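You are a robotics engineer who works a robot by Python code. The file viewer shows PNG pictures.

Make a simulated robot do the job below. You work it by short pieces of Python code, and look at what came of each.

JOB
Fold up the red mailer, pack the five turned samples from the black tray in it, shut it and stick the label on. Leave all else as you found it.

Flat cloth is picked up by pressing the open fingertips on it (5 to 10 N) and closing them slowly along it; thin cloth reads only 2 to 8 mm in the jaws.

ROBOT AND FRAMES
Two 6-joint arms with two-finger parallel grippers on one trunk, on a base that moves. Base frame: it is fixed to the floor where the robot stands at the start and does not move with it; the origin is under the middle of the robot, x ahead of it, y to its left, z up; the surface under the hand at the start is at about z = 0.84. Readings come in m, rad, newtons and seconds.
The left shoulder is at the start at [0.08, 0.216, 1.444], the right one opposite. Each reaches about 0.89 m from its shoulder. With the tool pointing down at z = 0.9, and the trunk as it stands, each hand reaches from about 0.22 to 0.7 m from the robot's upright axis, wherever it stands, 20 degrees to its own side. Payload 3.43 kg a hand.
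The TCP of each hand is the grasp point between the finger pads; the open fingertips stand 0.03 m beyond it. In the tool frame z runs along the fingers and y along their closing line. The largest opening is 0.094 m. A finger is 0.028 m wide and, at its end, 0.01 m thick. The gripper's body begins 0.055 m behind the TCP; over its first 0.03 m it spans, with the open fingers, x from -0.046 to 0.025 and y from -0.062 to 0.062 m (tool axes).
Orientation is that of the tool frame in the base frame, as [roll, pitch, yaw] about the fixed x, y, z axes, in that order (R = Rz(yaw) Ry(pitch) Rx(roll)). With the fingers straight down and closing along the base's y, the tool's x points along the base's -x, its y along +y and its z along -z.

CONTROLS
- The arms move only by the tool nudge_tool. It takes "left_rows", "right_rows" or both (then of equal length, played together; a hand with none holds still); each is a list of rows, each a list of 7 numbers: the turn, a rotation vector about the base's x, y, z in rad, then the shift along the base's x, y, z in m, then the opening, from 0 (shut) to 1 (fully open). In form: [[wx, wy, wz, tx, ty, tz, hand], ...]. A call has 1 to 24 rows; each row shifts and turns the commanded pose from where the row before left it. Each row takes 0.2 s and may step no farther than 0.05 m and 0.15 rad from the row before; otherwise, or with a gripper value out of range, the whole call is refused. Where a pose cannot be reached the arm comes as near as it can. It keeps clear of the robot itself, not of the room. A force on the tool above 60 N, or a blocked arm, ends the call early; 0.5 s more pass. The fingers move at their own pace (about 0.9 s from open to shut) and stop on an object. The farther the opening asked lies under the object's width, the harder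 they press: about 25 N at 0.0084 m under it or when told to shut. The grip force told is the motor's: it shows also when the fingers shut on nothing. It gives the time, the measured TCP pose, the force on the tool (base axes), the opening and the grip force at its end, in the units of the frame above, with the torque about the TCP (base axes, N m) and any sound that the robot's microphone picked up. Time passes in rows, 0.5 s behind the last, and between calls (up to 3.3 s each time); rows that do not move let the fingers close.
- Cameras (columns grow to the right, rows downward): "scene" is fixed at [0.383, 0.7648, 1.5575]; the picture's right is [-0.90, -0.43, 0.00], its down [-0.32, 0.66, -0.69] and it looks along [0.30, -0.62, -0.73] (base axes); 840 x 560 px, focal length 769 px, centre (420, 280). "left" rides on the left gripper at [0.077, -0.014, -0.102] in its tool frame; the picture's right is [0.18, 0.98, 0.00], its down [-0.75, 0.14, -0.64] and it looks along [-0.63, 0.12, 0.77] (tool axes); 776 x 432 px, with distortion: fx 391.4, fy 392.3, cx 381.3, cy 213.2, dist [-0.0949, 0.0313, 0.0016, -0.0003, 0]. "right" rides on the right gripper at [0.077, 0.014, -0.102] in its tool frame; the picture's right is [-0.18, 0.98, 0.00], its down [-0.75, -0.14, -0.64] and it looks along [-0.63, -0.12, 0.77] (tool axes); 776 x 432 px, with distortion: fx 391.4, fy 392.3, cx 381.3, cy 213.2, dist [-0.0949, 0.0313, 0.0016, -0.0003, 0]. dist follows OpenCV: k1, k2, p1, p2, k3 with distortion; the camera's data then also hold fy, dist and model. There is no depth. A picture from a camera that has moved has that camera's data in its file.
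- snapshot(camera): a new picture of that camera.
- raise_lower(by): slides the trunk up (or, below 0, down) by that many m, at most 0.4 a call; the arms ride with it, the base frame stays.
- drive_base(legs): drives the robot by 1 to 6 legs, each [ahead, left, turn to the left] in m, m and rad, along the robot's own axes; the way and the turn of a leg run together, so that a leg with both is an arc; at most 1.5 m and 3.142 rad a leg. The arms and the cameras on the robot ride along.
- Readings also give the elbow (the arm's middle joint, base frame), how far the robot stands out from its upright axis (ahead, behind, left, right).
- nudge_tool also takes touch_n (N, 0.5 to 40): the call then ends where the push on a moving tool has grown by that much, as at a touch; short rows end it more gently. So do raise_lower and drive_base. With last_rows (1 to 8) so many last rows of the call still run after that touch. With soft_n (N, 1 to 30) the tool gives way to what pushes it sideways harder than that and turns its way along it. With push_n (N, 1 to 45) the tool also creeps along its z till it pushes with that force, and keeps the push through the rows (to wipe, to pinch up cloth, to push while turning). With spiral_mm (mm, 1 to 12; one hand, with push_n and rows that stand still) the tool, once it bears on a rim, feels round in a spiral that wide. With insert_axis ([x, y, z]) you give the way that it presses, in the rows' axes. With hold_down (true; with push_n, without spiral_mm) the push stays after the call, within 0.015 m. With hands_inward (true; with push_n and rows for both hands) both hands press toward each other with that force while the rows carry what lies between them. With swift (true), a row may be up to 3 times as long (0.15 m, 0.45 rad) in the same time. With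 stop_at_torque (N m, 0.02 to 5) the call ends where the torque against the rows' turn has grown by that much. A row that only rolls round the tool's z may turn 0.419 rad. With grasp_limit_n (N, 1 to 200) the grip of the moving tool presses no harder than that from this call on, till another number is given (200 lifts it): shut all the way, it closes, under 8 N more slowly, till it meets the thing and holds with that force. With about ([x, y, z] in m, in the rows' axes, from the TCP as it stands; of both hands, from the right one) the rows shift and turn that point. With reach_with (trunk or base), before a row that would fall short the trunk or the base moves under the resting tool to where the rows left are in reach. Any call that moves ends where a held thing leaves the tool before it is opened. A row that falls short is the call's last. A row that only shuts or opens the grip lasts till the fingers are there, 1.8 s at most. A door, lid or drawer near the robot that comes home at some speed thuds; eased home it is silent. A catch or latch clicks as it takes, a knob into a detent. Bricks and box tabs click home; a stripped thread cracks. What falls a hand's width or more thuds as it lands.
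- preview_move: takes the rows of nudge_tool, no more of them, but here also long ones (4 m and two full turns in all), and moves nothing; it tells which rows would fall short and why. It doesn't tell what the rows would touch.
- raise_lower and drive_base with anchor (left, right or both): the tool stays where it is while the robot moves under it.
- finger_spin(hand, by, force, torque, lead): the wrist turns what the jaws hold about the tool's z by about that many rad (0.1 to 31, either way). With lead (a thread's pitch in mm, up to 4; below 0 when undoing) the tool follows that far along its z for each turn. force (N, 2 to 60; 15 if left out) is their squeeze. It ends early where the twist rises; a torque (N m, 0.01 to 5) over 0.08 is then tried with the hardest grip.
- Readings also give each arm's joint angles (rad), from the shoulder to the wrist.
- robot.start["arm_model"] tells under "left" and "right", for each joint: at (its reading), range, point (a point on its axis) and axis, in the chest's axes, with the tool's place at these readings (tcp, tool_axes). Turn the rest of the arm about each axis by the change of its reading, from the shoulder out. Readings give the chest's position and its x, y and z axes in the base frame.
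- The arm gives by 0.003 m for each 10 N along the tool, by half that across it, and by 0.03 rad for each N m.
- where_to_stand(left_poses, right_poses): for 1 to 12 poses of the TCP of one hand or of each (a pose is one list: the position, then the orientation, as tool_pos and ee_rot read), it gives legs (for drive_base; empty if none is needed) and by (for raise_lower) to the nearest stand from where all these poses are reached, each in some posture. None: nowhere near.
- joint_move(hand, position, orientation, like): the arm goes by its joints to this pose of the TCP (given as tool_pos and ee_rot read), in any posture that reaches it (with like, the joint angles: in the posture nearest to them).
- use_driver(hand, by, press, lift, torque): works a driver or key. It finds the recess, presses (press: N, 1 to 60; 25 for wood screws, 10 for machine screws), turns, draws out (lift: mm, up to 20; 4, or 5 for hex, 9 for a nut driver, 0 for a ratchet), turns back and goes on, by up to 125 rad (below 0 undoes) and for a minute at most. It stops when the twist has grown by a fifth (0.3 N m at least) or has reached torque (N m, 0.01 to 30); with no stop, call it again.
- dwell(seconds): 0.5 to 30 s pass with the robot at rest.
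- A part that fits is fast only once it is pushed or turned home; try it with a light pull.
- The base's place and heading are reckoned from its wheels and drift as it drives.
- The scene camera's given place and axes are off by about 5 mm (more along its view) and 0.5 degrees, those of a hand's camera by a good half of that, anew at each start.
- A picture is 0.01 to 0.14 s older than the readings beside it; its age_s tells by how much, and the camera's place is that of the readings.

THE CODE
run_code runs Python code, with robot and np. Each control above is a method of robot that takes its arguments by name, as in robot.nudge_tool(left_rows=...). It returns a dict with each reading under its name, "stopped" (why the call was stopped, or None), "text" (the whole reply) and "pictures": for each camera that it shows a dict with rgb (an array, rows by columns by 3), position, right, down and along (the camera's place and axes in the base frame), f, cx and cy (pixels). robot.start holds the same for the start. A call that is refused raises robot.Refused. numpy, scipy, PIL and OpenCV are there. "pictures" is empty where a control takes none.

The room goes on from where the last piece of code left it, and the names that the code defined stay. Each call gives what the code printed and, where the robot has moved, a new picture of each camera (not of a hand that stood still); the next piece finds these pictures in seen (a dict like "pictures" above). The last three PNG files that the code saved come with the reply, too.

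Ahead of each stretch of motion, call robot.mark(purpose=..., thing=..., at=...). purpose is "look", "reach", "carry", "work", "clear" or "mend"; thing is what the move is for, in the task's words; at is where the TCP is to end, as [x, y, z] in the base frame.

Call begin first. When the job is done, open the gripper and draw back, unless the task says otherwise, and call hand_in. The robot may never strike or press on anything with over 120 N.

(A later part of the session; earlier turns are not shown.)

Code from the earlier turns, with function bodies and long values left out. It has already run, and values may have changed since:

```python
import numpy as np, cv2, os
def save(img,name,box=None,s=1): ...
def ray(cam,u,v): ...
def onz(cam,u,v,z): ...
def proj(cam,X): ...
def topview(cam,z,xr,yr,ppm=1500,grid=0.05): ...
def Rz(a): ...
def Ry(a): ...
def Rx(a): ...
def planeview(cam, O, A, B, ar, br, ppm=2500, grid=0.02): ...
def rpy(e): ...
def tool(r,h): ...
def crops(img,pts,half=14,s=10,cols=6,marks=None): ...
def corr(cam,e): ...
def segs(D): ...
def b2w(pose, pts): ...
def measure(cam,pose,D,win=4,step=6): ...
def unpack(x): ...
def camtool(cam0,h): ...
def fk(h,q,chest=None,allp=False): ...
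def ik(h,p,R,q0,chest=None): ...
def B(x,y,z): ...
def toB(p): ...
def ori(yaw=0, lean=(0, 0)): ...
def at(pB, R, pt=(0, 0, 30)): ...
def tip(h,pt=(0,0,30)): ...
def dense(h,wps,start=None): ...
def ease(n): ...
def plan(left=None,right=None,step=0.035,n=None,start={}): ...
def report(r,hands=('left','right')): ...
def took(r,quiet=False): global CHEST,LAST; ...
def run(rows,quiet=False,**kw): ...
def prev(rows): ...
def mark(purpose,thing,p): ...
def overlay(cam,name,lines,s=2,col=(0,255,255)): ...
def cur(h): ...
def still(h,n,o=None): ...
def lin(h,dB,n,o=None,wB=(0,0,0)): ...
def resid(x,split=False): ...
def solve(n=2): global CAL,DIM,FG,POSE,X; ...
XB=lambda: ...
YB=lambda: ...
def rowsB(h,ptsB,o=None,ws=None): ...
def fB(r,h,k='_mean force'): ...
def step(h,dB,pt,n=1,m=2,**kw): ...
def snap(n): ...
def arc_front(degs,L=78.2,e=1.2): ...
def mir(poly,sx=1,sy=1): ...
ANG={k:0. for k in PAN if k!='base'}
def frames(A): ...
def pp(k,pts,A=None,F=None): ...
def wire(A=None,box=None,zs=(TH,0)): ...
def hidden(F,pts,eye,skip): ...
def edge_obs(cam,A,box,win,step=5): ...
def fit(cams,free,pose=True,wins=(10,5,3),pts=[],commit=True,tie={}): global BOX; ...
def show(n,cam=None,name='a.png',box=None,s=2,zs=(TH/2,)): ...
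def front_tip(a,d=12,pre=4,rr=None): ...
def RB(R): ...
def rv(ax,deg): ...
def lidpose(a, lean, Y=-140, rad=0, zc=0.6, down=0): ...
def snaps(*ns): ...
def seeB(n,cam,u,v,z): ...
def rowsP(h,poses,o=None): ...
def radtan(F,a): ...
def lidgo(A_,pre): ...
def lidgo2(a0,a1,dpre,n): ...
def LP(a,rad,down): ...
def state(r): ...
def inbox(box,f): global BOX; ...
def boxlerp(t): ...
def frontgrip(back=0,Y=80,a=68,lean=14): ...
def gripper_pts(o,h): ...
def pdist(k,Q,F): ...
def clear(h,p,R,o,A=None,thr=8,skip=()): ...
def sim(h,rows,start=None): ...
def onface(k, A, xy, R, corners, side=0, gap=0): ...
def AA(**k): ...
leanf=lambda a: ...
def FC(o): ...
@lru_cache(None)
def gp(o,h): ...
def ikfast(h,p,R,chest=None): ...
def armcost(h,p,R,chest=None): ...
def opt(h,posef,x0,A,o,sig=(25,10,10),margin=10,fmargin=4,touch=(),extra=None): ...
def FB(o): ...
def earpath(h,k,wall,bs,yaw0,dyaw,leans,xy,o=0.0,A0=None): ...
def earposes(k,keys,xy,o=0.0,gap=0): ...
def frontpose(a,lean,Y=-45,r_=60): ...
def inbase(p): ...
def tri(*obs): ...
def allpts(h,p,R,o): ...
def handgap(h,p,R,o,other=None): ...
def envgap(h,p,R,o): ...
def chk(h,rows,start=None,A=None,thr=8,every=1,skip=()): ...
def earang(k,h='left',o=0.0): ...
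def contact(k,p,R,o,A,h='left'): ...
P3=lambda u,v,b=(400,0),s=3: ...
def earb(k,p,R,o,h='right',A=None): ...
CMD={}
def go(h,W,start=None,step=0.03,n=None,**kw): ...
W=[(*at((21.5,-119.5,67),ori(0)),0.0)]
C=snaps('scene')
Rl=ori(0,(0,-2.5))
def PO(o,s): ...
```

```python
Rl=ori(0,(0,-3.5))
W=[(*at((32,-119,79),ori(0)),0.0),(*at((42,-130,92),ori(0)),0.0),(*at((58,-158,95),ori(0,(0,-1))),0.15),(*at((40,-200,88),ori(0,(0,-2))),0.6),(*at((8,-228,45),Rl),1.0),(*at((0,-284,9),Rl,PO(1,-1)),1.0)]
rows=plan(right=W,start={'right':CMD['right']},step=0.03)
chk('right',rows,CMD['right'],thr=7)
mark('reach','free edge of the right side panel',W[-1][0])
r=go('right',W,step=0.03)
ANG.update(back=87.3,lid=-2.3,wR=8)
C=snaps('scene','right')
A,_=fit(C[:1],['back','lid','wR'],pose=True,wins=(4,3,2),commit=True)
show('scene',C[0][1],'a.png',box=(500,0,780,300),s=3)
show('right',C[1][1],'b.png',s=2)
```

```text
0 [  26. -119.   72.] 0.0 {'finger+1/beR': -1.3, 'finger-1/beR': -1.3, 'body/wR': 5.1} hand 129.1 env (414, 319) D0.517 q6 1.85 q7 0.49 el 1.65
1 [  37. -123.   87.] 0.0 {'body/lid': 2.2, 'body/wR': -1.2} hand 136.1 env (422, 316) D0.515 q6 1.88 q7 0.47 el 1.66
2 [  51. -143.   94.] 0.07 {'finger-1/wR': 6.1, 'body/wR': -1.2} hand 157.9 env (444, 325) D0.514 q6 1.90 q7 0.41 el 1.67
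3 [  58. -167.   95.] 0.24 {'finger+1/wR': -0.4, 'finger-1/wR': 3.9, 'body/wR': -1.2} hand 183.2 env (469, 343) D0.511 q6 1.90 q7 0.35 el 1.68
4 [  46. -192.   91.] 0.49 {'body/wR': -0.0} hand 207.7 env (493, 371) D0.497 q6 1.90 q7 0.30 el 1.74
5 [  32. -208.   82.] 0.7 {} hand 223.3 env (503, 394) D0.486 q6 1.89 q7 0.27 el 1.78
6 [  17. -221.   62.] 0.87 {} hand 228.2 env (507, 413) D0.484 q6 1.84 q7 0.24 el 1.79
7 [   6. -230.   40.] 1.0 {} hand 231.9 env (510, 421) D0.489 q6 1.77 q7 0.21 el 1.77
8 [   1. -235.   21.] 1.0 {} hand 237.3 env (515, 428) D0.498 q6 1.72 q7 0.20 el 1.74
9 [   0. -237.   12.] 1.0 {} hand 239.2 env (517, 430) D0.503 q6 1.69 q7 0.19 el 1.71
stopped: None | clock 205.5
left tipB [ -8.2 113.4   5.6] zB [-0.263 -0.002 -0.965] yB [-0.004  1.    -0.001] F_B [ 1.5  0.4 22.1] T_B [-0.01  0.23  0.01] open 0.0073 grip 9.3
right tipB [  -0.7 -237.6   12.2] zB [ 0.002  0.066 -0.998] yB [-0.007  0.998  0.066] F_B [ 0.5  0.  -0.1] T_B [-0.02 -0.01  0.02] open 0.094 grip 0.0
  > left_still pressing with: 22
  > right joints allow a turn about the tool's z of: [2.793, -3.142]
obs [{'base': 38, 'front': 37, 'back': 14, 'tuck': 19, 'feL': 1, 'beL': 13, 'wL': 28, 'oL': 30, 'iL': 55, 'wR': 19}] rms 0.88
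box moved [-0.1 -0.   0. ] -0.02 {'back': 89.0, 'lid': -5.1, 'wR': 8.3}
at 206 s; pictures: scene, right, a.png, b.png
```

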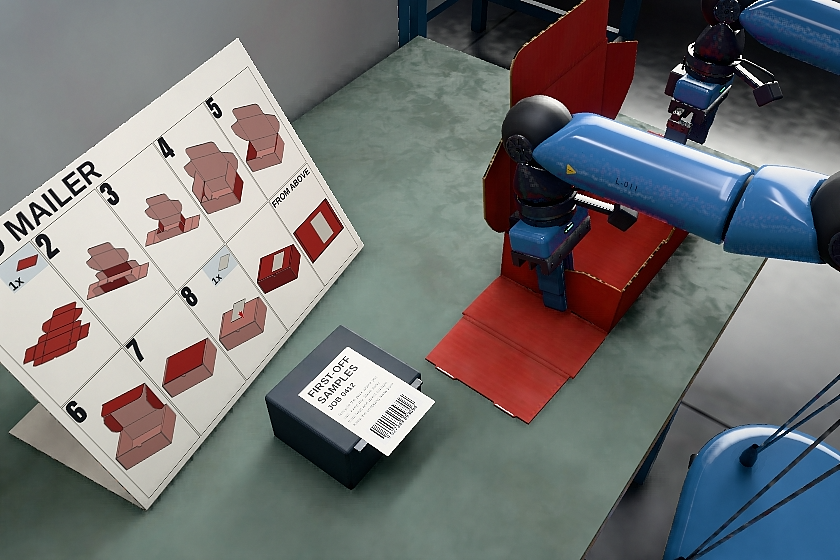

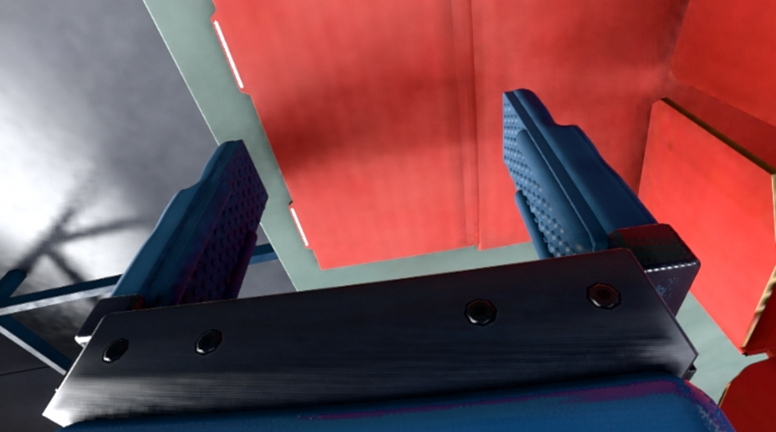

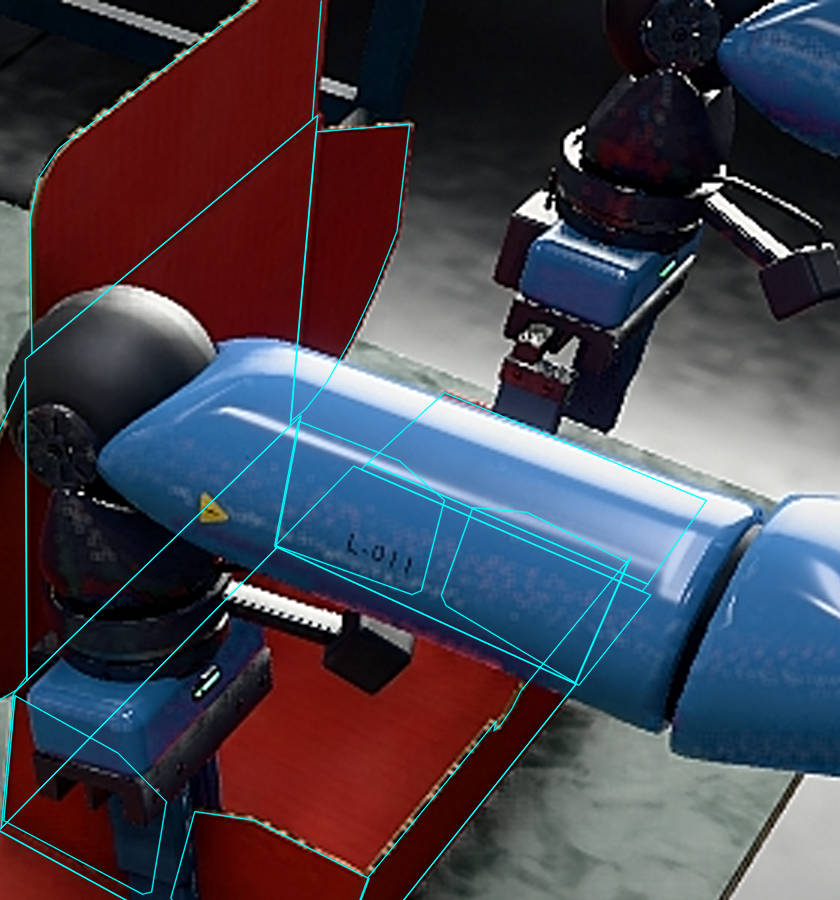

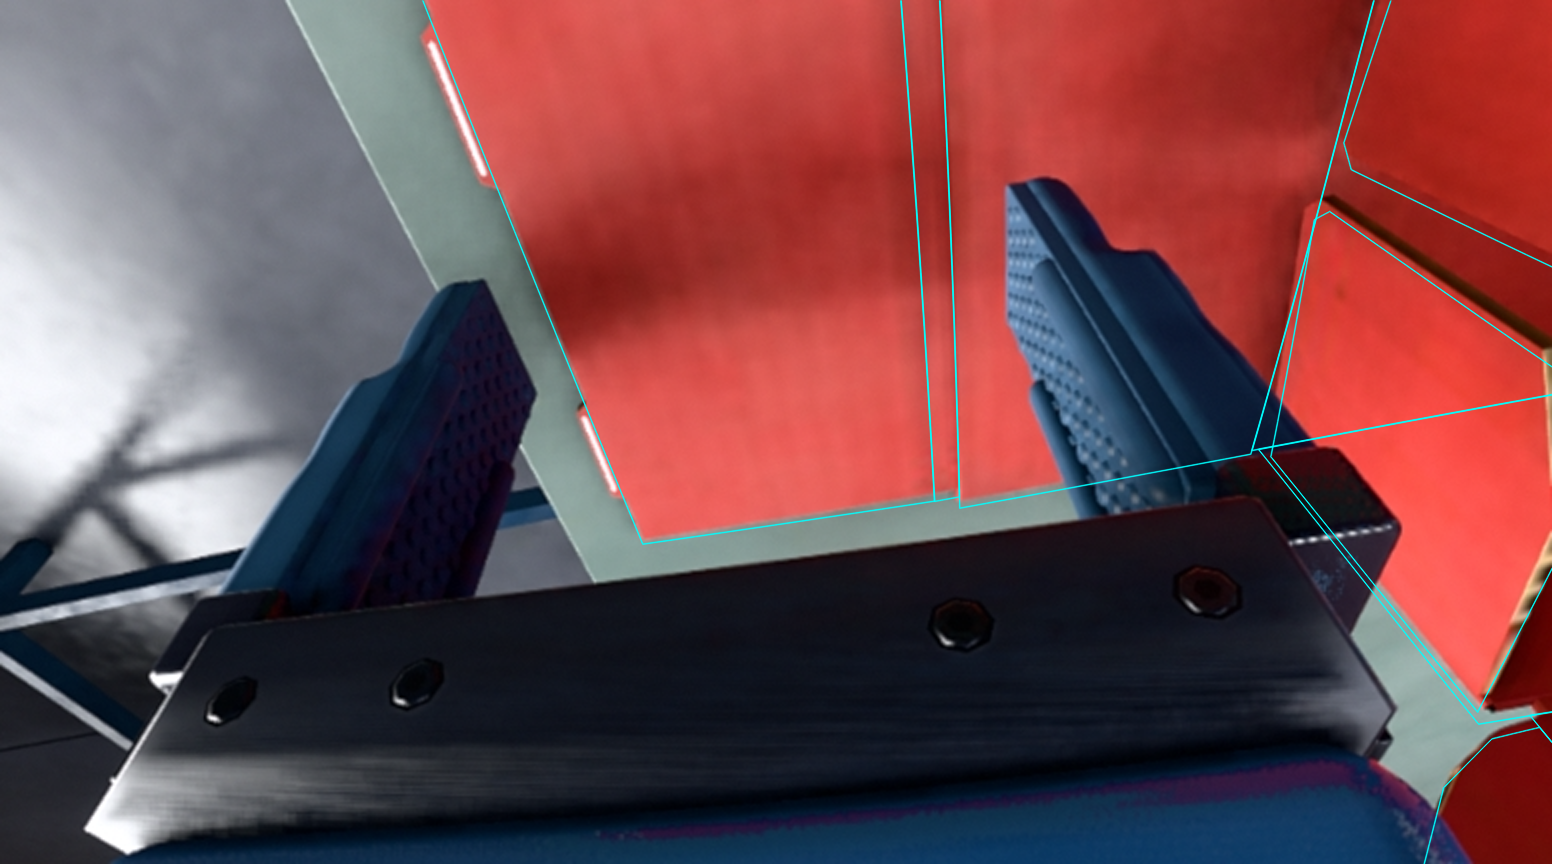

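```python
PR=PO(1,-1)
r=run(lin('right',(0,1.0,-13),4),touch_n=2)
print(tip('right',PR).round(2),tip('right',PO(1,1)).round(2))
CMD['right']=None
C=snaps('right'); show('right',C[0][1],'b.png',box=(150,50,400,300),s=4,zs=(0,3))
```

```text
stopped: stopped in row 4 (right hand): the force on the tool changed by as much as was asked; the commanded pose now lies on the row's line, as far along as the tool got | clock 207.0
left tipB [ -7.7 113.4   5.8] zB [-0.263 -0.002 -0.965] yB [-0.004  1.    -0.001] F_B [ 1.2  0.8 20.9] T_B [-0.04  0.25  0.03] open 0.0072 grip 9.5
right tipB [  -0.3 -236.7    3.6] zB [ 0.001  0.066 -0.998] yB [-0.008  0.998  0.066] F_B [0.9 0.4 0.3] T_B [-0.02  0.02 -0.01] open 0.094 grip 0.1
  > left_still pressing with: 22
  > right joints allow a turn about the tool's z of: [2.793, -3.142]
  > stopped in row 4 (right hand): the force on the tool changed by as much as was asked; the commanded pose now lies on the row's line, as far along as the tool got
[   0.05 -283.62    0.51] [  -0.67 -189.83    6.67]
at 207 s; pictures: scene, right, b.png
```

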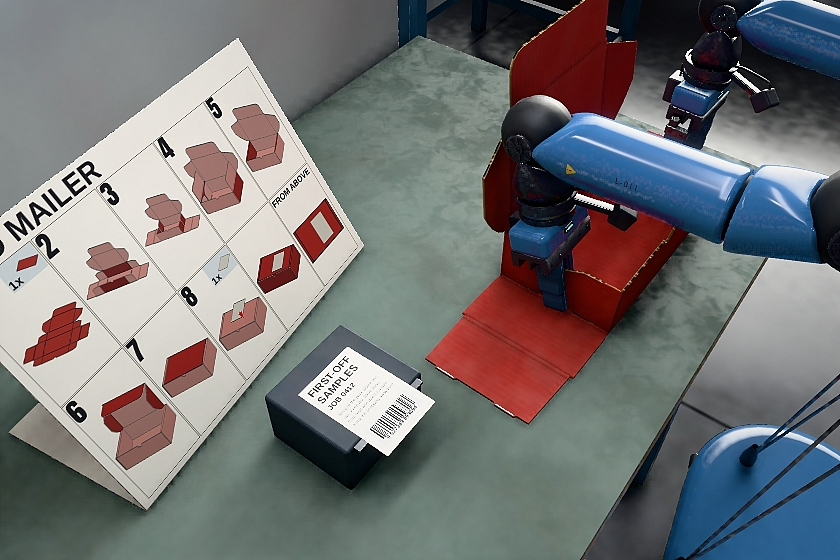

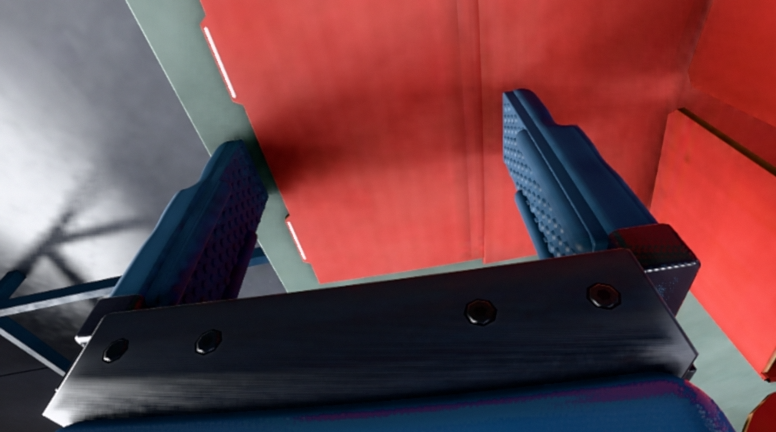

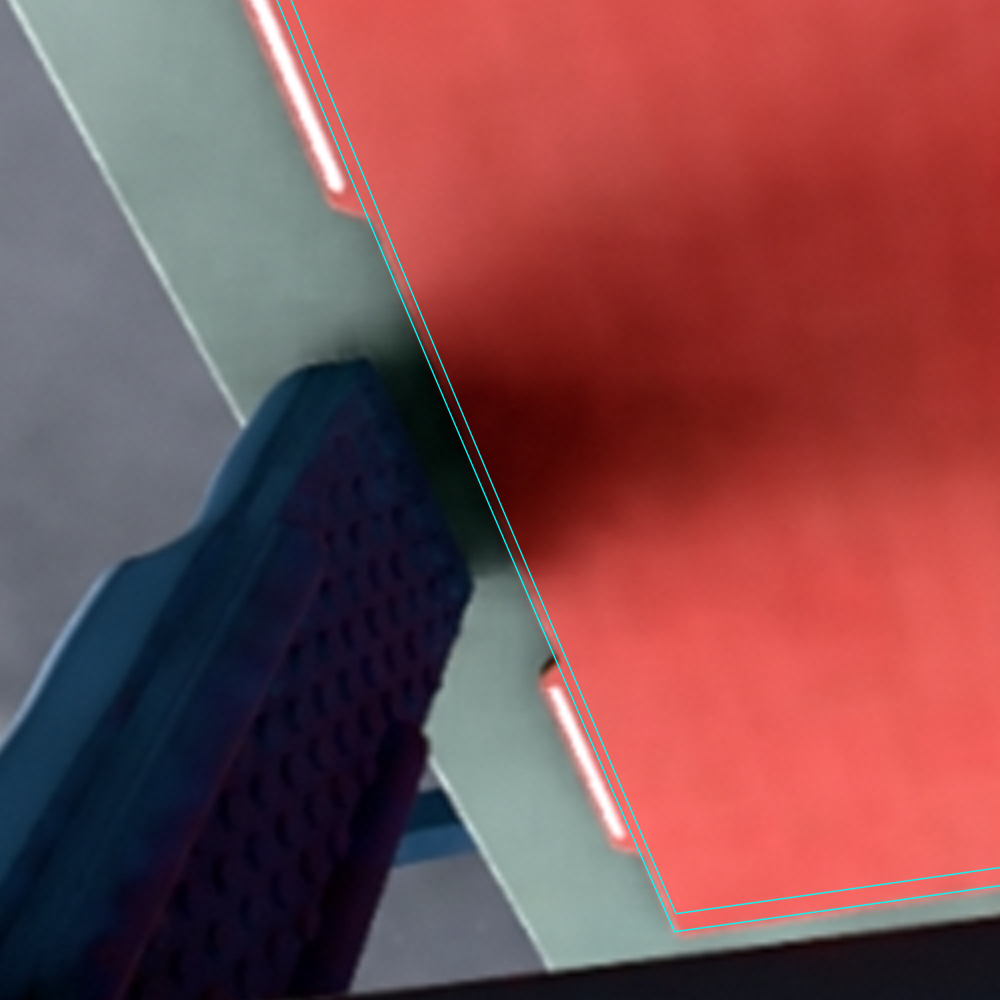

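```python
def chain(phi,s,i):
    # returns S1,S2 (y outward from the box centre, z) and unit vectors along / outer normal of the inner wall
    u=lambda a: np.array([np.cos(np.radians(a)),np.sin(np.radians(a))])
    H=np.array([118,1.5]); S1=H+78.1*u(phi); S2=S1+6.5*u(phi+s); return S1,S2,u(phi+s+i),u(phi+s+i-90)
def onin(phi,s,i,r,off=1.5):
    S1,S2,t,n=chain(phi,s,i); return S2+r*t+off*n
def onout(phi,r,off=1.5):
    u=lambda a: np.array([np.cos(np.radians(a)),np.sin(np.radians(a))]); return np.array([118,1.5])+r*u(phi)+off*u(phi-90)
def FO(sg,yz,lam,o=1.0,X=0,h=0):   # pose with the outer finger's pad edge (h mm up the pad) at yz; sg=+1 left side, -1 right side
    return (*at((X,sg*yz[0],yz[1]),ori(0,(0,sg*lam)),(0,sg*47*o,30-h)),o)
def setside(sg,phi,s,i):
    t='L' if sg>0 else 'R'; ANG.update({'o'+t:float(phi),'s'+t:float(s),'i'+t:float(i)})
lam0=3.8
p0=cur('right')
pts=[(280,-1.2),(276.5,-1.5),(274.8,-0.8),(274.3,2.5)]
for a in (6,11,17,24,32,41,50): pts.append(tuple(onin(0,0.36*a,0.64*a,76.5-4.6,1.2)))
print(np.round(pts,1))
poses=[p0]+[FO(-1,q,lam0) for q in pts]
mark('work','lift the right inner wall by its edge',poses[-1][0])
r=run(rowsP('right',poses)); CMD['right']=poses[-1][:2]
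print(tip('right',PR).round(1))
setside(-1,0,18,32)
C=snaps('scene','right'); show('right',C[1][1],'b.png',s=2,zs=(0,3))
```

```text
[[280.   -1.2]
 [276.5  -1.5]
 [274.8  -0.8]
 [274.3   2.5]
 [274.2   8.1]
 [273.4  14.5]
 [271.7  22.1]
 [268.7  30.6]
 [264.1  39.9]
 [257.4  49.4]
 [249.4  57.8]]
stopped: None | clock 209.6
left tipB [ -7.7 113.6   5.8] zB [-0.265 -0.001 -0.964] yB [-0.006  1.     0.001] F_B [-0.4  1.8 21.4] T_B [-0.06  0.13  0.03] open 0.0072 grip 9.4
right tipB [  -0.1 -203.9   63.1] zB [ 0.006  0.056 -0.998] yB [0.002 0.998 0.056] F_B [ 0.1 -5.4  3.9] T_B [-0.35 -0.04 -0.01] open 0.0941 grip 0.7
  > left_still pressing with: 22
  > right joints allow a turn about the tool's z of: [2.618, -3.316]
[  -0.2 -250.9   60.4]
at 210 s; pictures: scene, right, b.png
```

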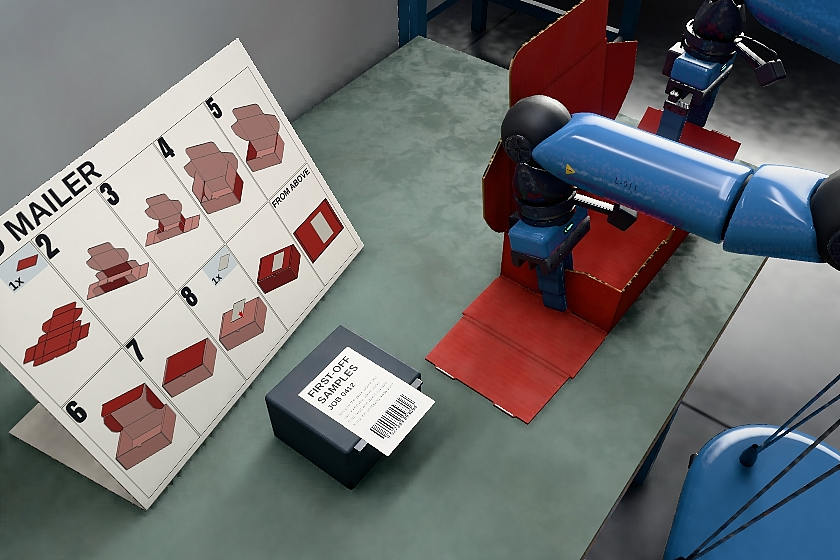

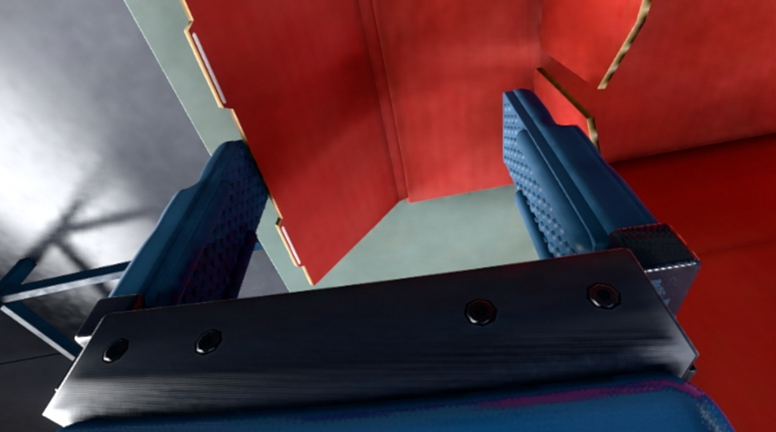

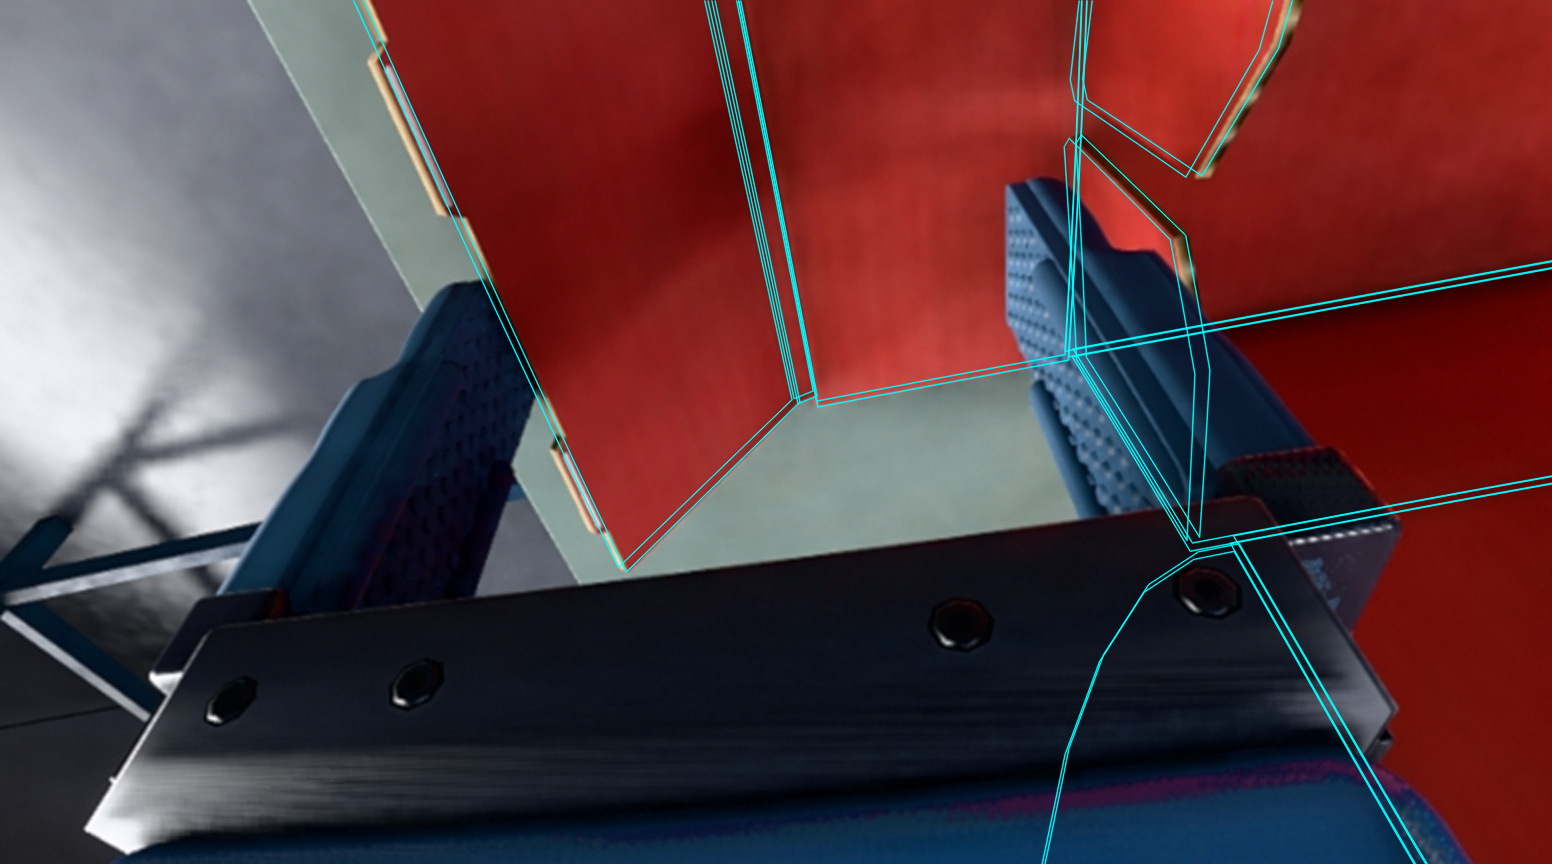

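```python
pts=[(tuple(onin(0,0.36*a,0.64*a,76.5-pre,1.2)),lam) for a,pre,lam in ((43,4.2,4),(33,3.6,5),(24,2.5,7))]+[((278,22),10),((280.5,11),13),((278.5,5),15)]
poses=[CMD['right']]+[FO(-1,q,lam) for q,lam in pts]
mark('work','get the fingertip under the right inner wall',poses[-1][0])
r=run(rowsP('right',poses)); CMD['right']=poses[-1][:2]
print(tip('right',PR).round(1))
setside(-1,0,4,11)
C=snaps('scene','right')
A,_=fit(C[1:],['iR'],pose=False,wins=(10,5,3),commit=True)
show('right',C[1][1],'b.png',s=2,zs=(0,3))
```

```text
stopped: None | clock 211.2
left tipB [ -8.  114.4   6.1] zB [-0.266 -0.002 -0.964] yB [-0.006  1.     0.   ] F_B [-1.7  1.3 23.4] T_B [-0.01 -0.27  0.06] open 0.0072 grip 9.0
right tipB [   1.1 -232.2   17.1] zB [-0.002  0.259 -0.966] yB [0.006 0.966 0.259] F_B [-0.4  0.1  0.2] T_B [ 0.01  0.05 -0.02] open 0.094 grip 0.1
  > left_still pressing with: 22
  > right joints allow a turn about the tool's z of: [2.793, -2.967]
[   0.9 -277.6    4.9]
obs [{'back': 2, 'beR': 1, 'wR': 5, 'oR': 7, 'iR': 18}] rms 1.06
box moved [0. 0. 0.] 0.0 {'iR': 16.5}
at 211 s; pictures: scene, right, b.png
```

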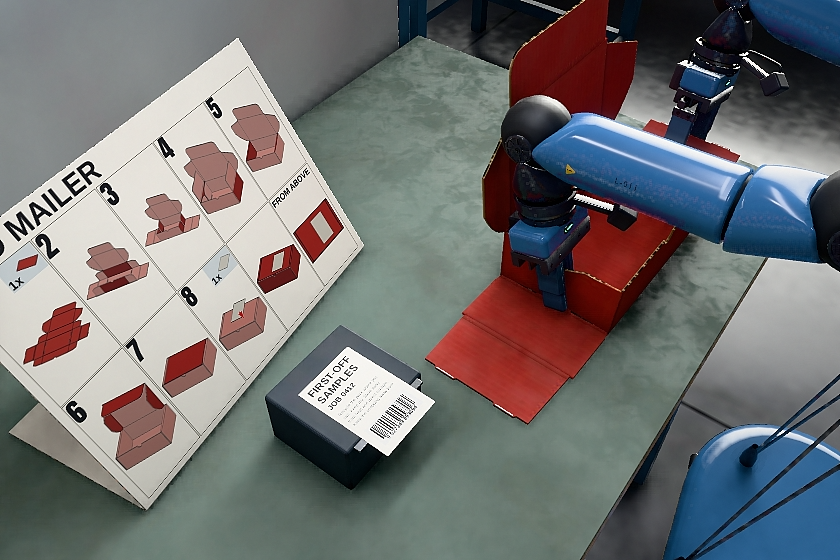

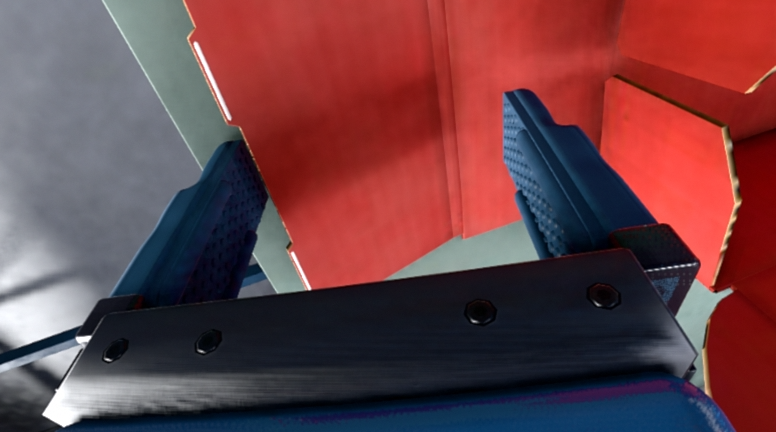

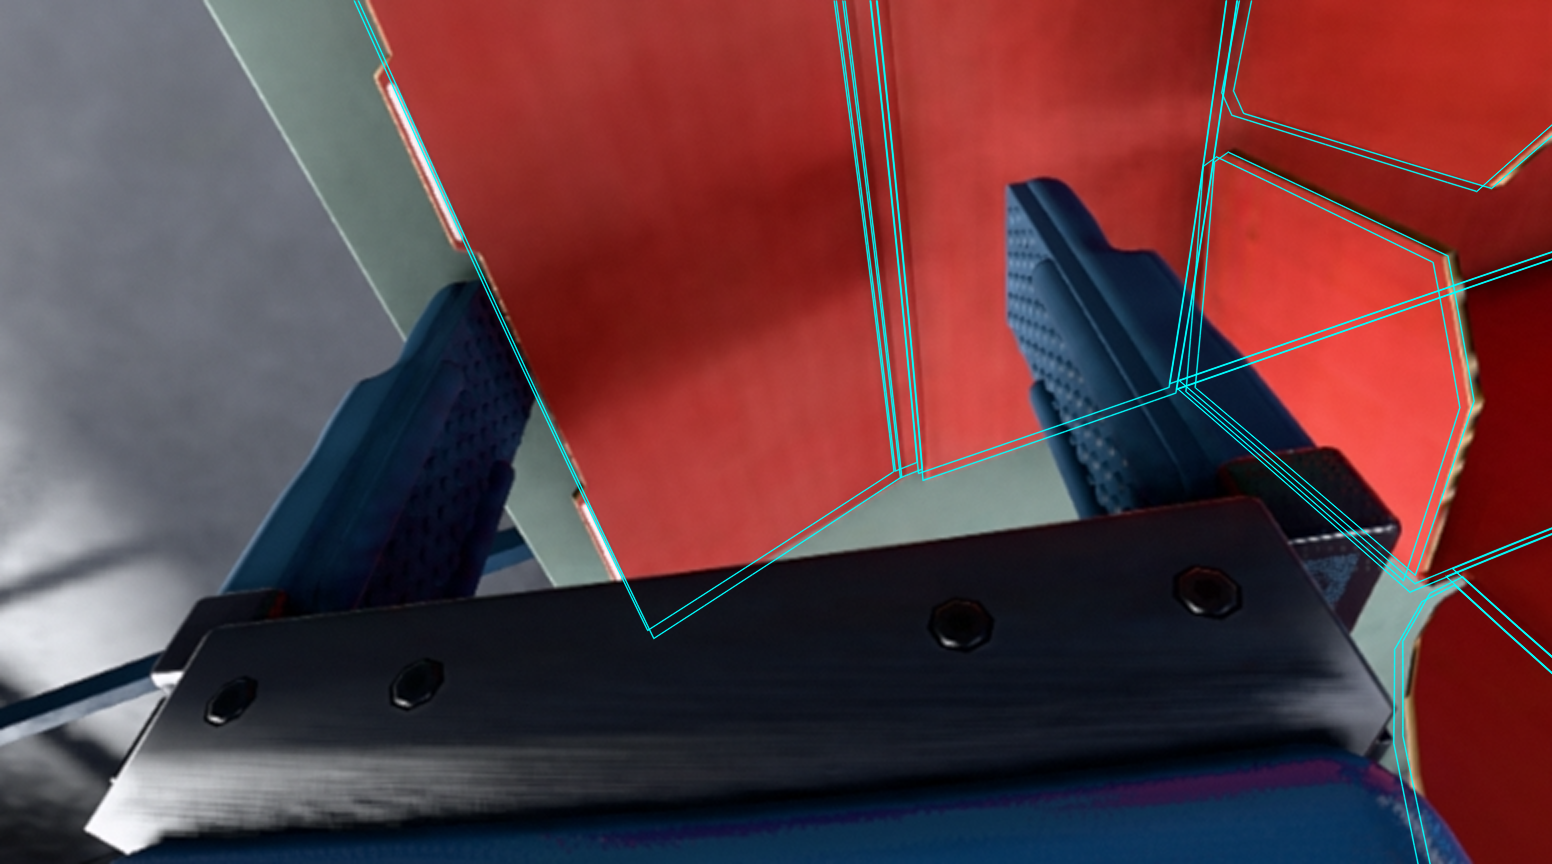

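```python
def A2path(sg,amax=168):
    out=[]
    for a,lam in ((21,17),(29,20),(40,23),(52,26),(62,28)):
        out.append((a,FO(sg,onin(0,0.42*a,0.58*a,76.5-1.0),lam,h=21)))
    for a in (76,91,106,121,136,150,161,amax):
        out.append((a,FO(sg,onin(0,0.47*a,0.53*a,54.5),28)))
    return out
PA=A2path(-1)
for a,(p,R,o) in PA:
    k=ikfast('right',p,R)
    print(a,toB(p+R@np.array(PR)/1000).round(),clear('right',p,R,o,AA(sR=0.47*a,iR=0.53*a),thr=8),handgap('right',p,R,o),{n:round(float(k[n]),2) for n in('D','q5','q6','q7')})
poses=[CMD['right']]+[q for a,q in PA]
rows=rowsP('right',poses); print(np.linalg.norm(np.array(rows['right_rows'])[:,3:6],axis=1).round(3))
prev(rows)
```

```text
21 [   0. -267.    8.] {'finger-1/iR': -0.4} 234.8 {'D': 0.5, 'q5': 0.3, 'q6': 1.68, 'q7': 0.1}
29 [   0. -262.   18.] {'finger-1/iR': -0.2} 229.3 {'D': 0.49, 'q5': 0.35, 'q6': 1.7, 'q7': 0.1}
40 [  -0. -253.   31.] {'finger-1/iR': 0.1} 220.3 {'D': 0.48, 'q5': 0.41, 'q6': 1.73, 'q7': 0.11}
52 [   0. -241.   44.] {'finger-1/iR': 0.5} 209.6 {'D': 0.48, 'q5': 0.46, 'q6': 1.75, 'q7': 0.13}
62 [  -0. -229.   52.] {'finger-1/iR': 0.3} 199.4 {'D': 0.47, 'q5': 0.5, 'q6': 1.76, 'q7': 0.16}
76 [  -0. -216.   58.] {'finger-1/iR': -0.0} 186.6 {'D': 0.47, 'q5': 0.5, 'q6': 1.76, 'q7': 0.2}
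91 [  -0. -201.   60.] {'finger-1/iR': -0.0} 172.0 {'D': 0.47, 'q5': 0.49, 'q6': 1.75, 'q7': 0.24}
106 [  -0. -187.   59.] {'finger-1/iR': -0.0} 157.3 {'D': 0.47, 'q5': 0.49, 'q6': 1.72, 'q7': 0.27}
121 [   0. -173.   54.] {'finger-1/iR': 0.0} 143.4 {'D': 0.48, 'q5': 0.48, 'q6': 1.69, 'q7': 0.3}
136 [  -0. -161.   46.] {'finger-1/iR': -0.0} 131.4 {'D': 0.49, 'q5': 0.47, 'q6': 1.65, 'q7': 0.31}
150 [   0. -152.   36.] {'finger-1/iR': 0.0} 122.6 {'D': 0.49, 'q5': 0.47, 'q6': 1.62, 'q7': 0.32}
161 [  -0. -147.   27.] {'finger-1/iR': -1.4} 118.0 {'D': 0.5, 'q5': 0.47, 'q6': 1.58, 'q7': 0.32}
168 [  -0. -144.   21.] {'finger-1/iR': -1.4} 116.5 {'D': 0.51, 'q5': 0.47, 'q6': 1.56, 'q7': 0.32}
[0.011 0.013 0.016 0.017 0.014 0.014 0.015 0.015 0.015 0.015 0.014 0.011 0.007]
preview: every row is in reach
at 211 s; pictures: scene
```

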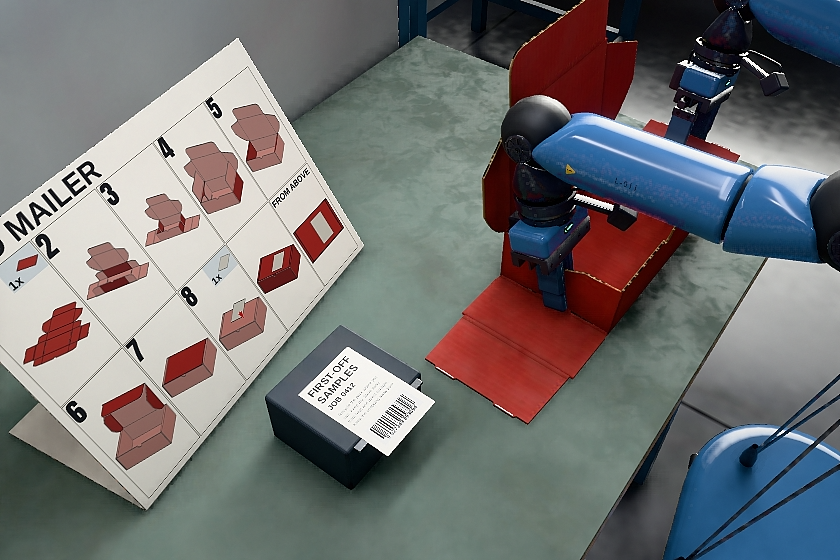

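```python
mark('work','crease the right side wall\'s double fold',PA[-1][1][0])
poses=[CMD['right']]+[q for a,q in PA[:9]]
r=run(rowsP('right',poses)); CMD['right']=poses[-1][:2]
print(tip('right',PR).round(1))
setside(-1,0,57,64)
C=snaps('scene','right')
show('right',C[1][1],'b.png',s=2,zs=(0,3))
```

```text
stopped: None | clock 213.3
left tipB [ -7.6 114.5   6.3] zB [-0.265  0.    -0.964] yB [-0.005  1.     0.002] F_B [-0.7  1.5 22.8] T_B [-0.03 -0.12  0.  ] open 0.0072 grip 9.0
right tipB [   0.6 -131.5   76.9] zB [-0.001  0.465 -0.885] yB [0.009 0.885 0.465] F_B [-1.1 -2.7  0.8] T_B [-0.13  0.05 -0.06] open 0.0941 grip 0.3
  > left_still pressing with: 22
  > right joints allow a turn about the tool's z of: [2.618, -3.316]
[   0.1 -173.1   55. ]
at 213 s; pictures: scene, right, b.png
```

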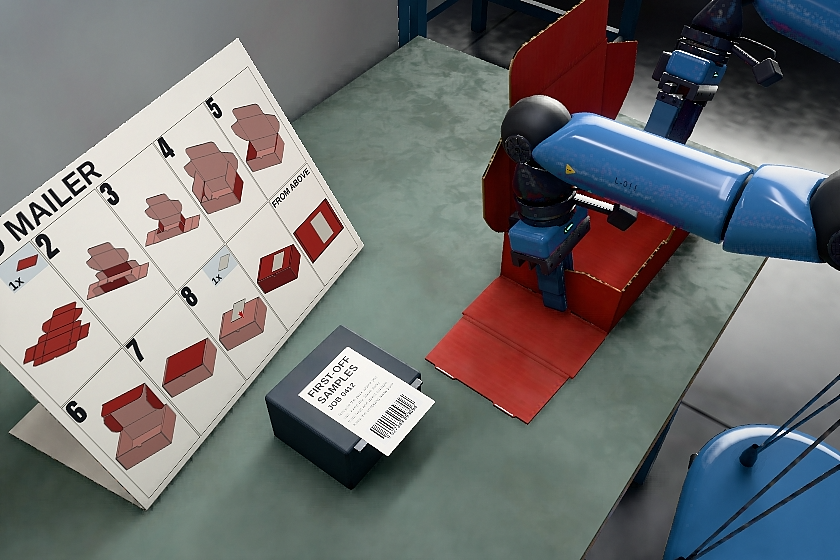

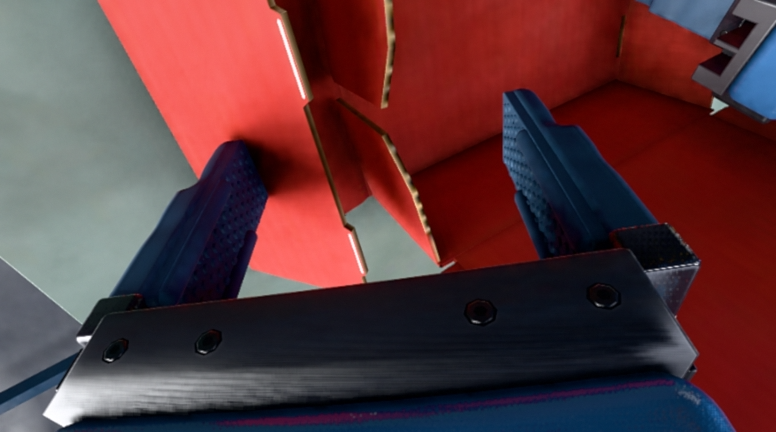

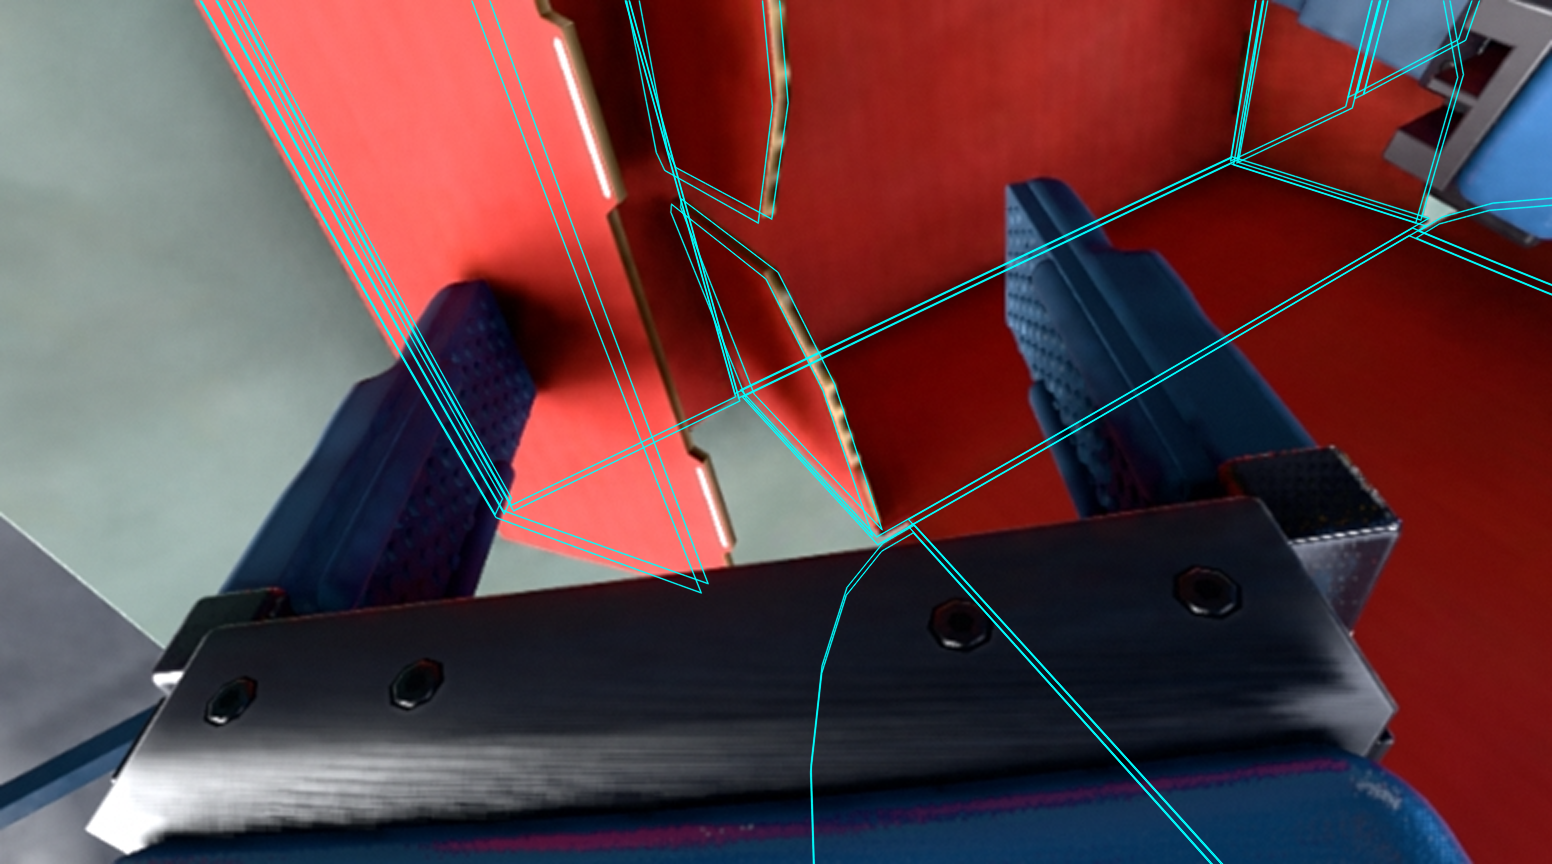

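```python
setside(-1,9,55,60)
A,_=fit(C[1:],['oR','iR'],pose=False,wins=(10,5,3),commit=True)
PB=[FO(-1,onin(0,0.47*a,0.53*a,r_),28) for a,r_ in ((135,50),(148,48),(159,47.5),(167,47.5))]
poses=[CMD['right']]+PB
r=run(rowsP('right',poses)); CMD['right']=poses[-1][:2]
print(tip('right',PR).round(1))
setside(-1,0,82,90)
C=snaps('right')
A,_=fit(C,['iR'],pose=False,wins=(8,5,3),commit=True)
show('right',C[0][1],'b.png',s=2,zs=(0,3))
```

```text
obs [{'back': 15, 'lid': 1, 'beL': 4, 'beR': 12, 'oR': 4, 'iR': 28}] rms 0.76
box moved [0. 0. 0.] 0.0 {'oR': 7.7, 'iR': 63.4}
stopped: None | clock 214.5
left tipB [ -7.8 114.5   6.3] zB [-0.266 -0.001 -0.964] yB [-0.005  1.     0.001] F_B [-1.8  1.4 22.9] T_B [-0.   -0.46  0.01] open 0.0072 grip 9.4
right tipB [   1.  -109.    43.1] zB [-0.     0.465 -0.885] yB [0.007 0.885 0.465] F_B [-0.2 -2.   1.5] T_B [-0.16 -0.01 -0.01] open 0.0941 grip 0.5
  > left_still pressing with: 22
  > right joints allow a turn about the tool's z of: [2.618, -3.316]
[   0.7 -150.6   21.3]
obs [{'back': 7, 'beL': 2, 'beR': 5, 'iR': 5}] rms 0.66
box moved [0. 0. 0.] 0.0 {'iR': 84.6}
at 214 s; pictures: scene, right, b.png
```

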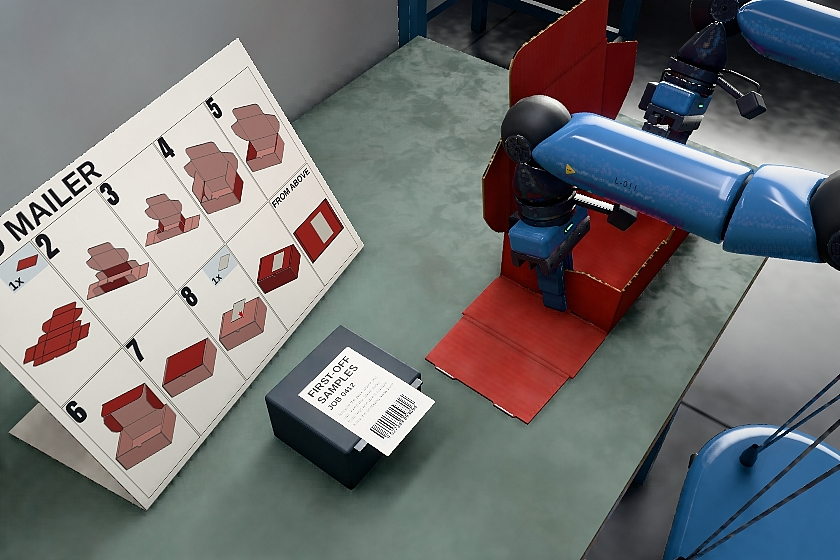

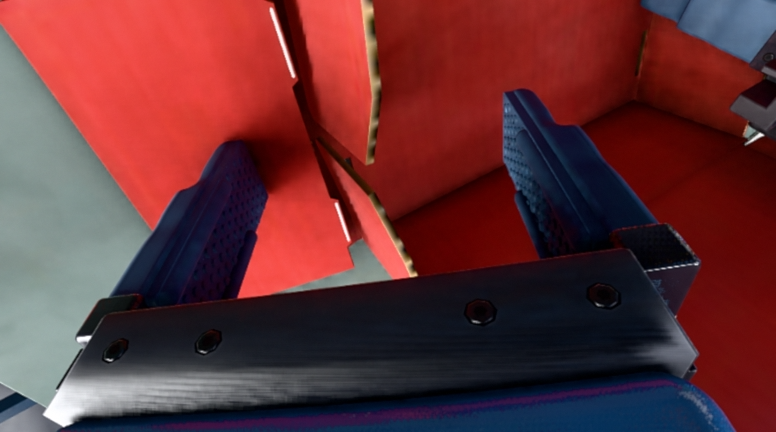

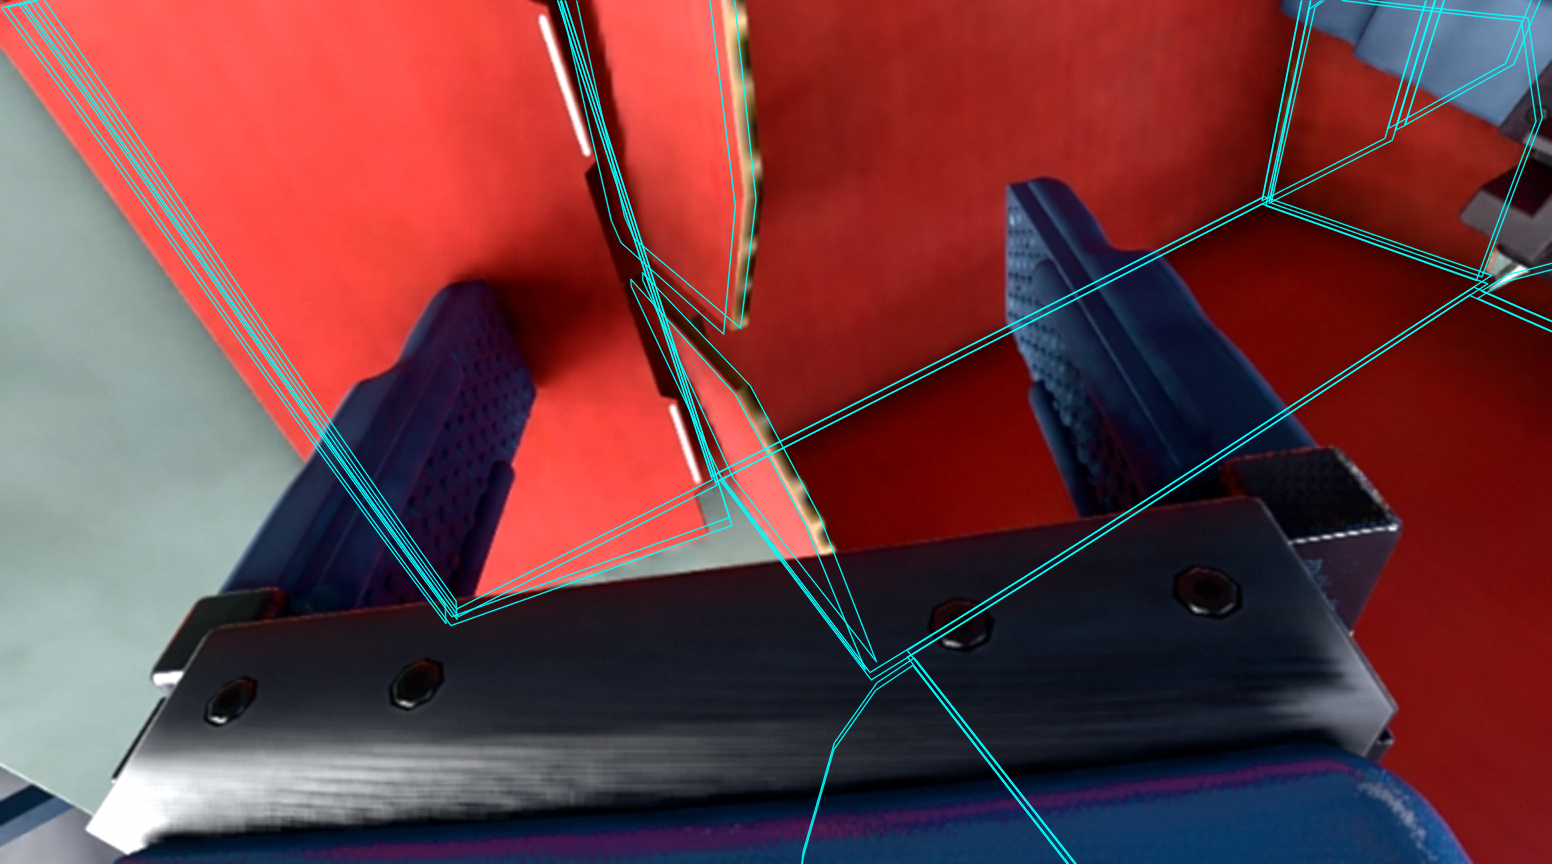

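```python
setside(-1,0,50,118)
pts=[(0,'iR',(70.5,-279.1,0),np.array([707,532])/2),(0,'iR',(-25,-279.1,0),np.array([585,172])/2),(0,'iR',(25,-279.1,0),np.array([657,393])/2)]
A,_=fit(C,['oR','sR','iR'],pose=False,wins=(0,4,3),pts=pts[:1],commit=True)
show('right',C[0][1],'b.png',s=2,zs=(0,))
S=snaps('scene')
A,_=fit(S,['back','lid','wR'],pose=True,wins=(4,3,2),commit=False)
show('scene',S[0][1],'a.png',box=(440,150,720,450),s=3)
```

```text
obs [{'back': 7, 'beL': 2, 'feR': 1, 'beR': 6, 'iR': 24}] rms 0.66
box moved [0. 0. 0.] 0.0 {'oR': 0.0, 'sR': 20.6, 'iR': 143.7}
obs [{'base': 38, 'front': 37, 'back': 16, 'tuck': 19, 'beL': 13, 'wL': 28, 'oL': 30, 'iL': 55, 'wR': 19}] rms 0.9
box moved [-0.2  0.4  0. ] -0.13 {'back': 88.9, 'lid': -5.2, 'wR': 8.4}
at 214 s; pictures: b.png, a.png
```

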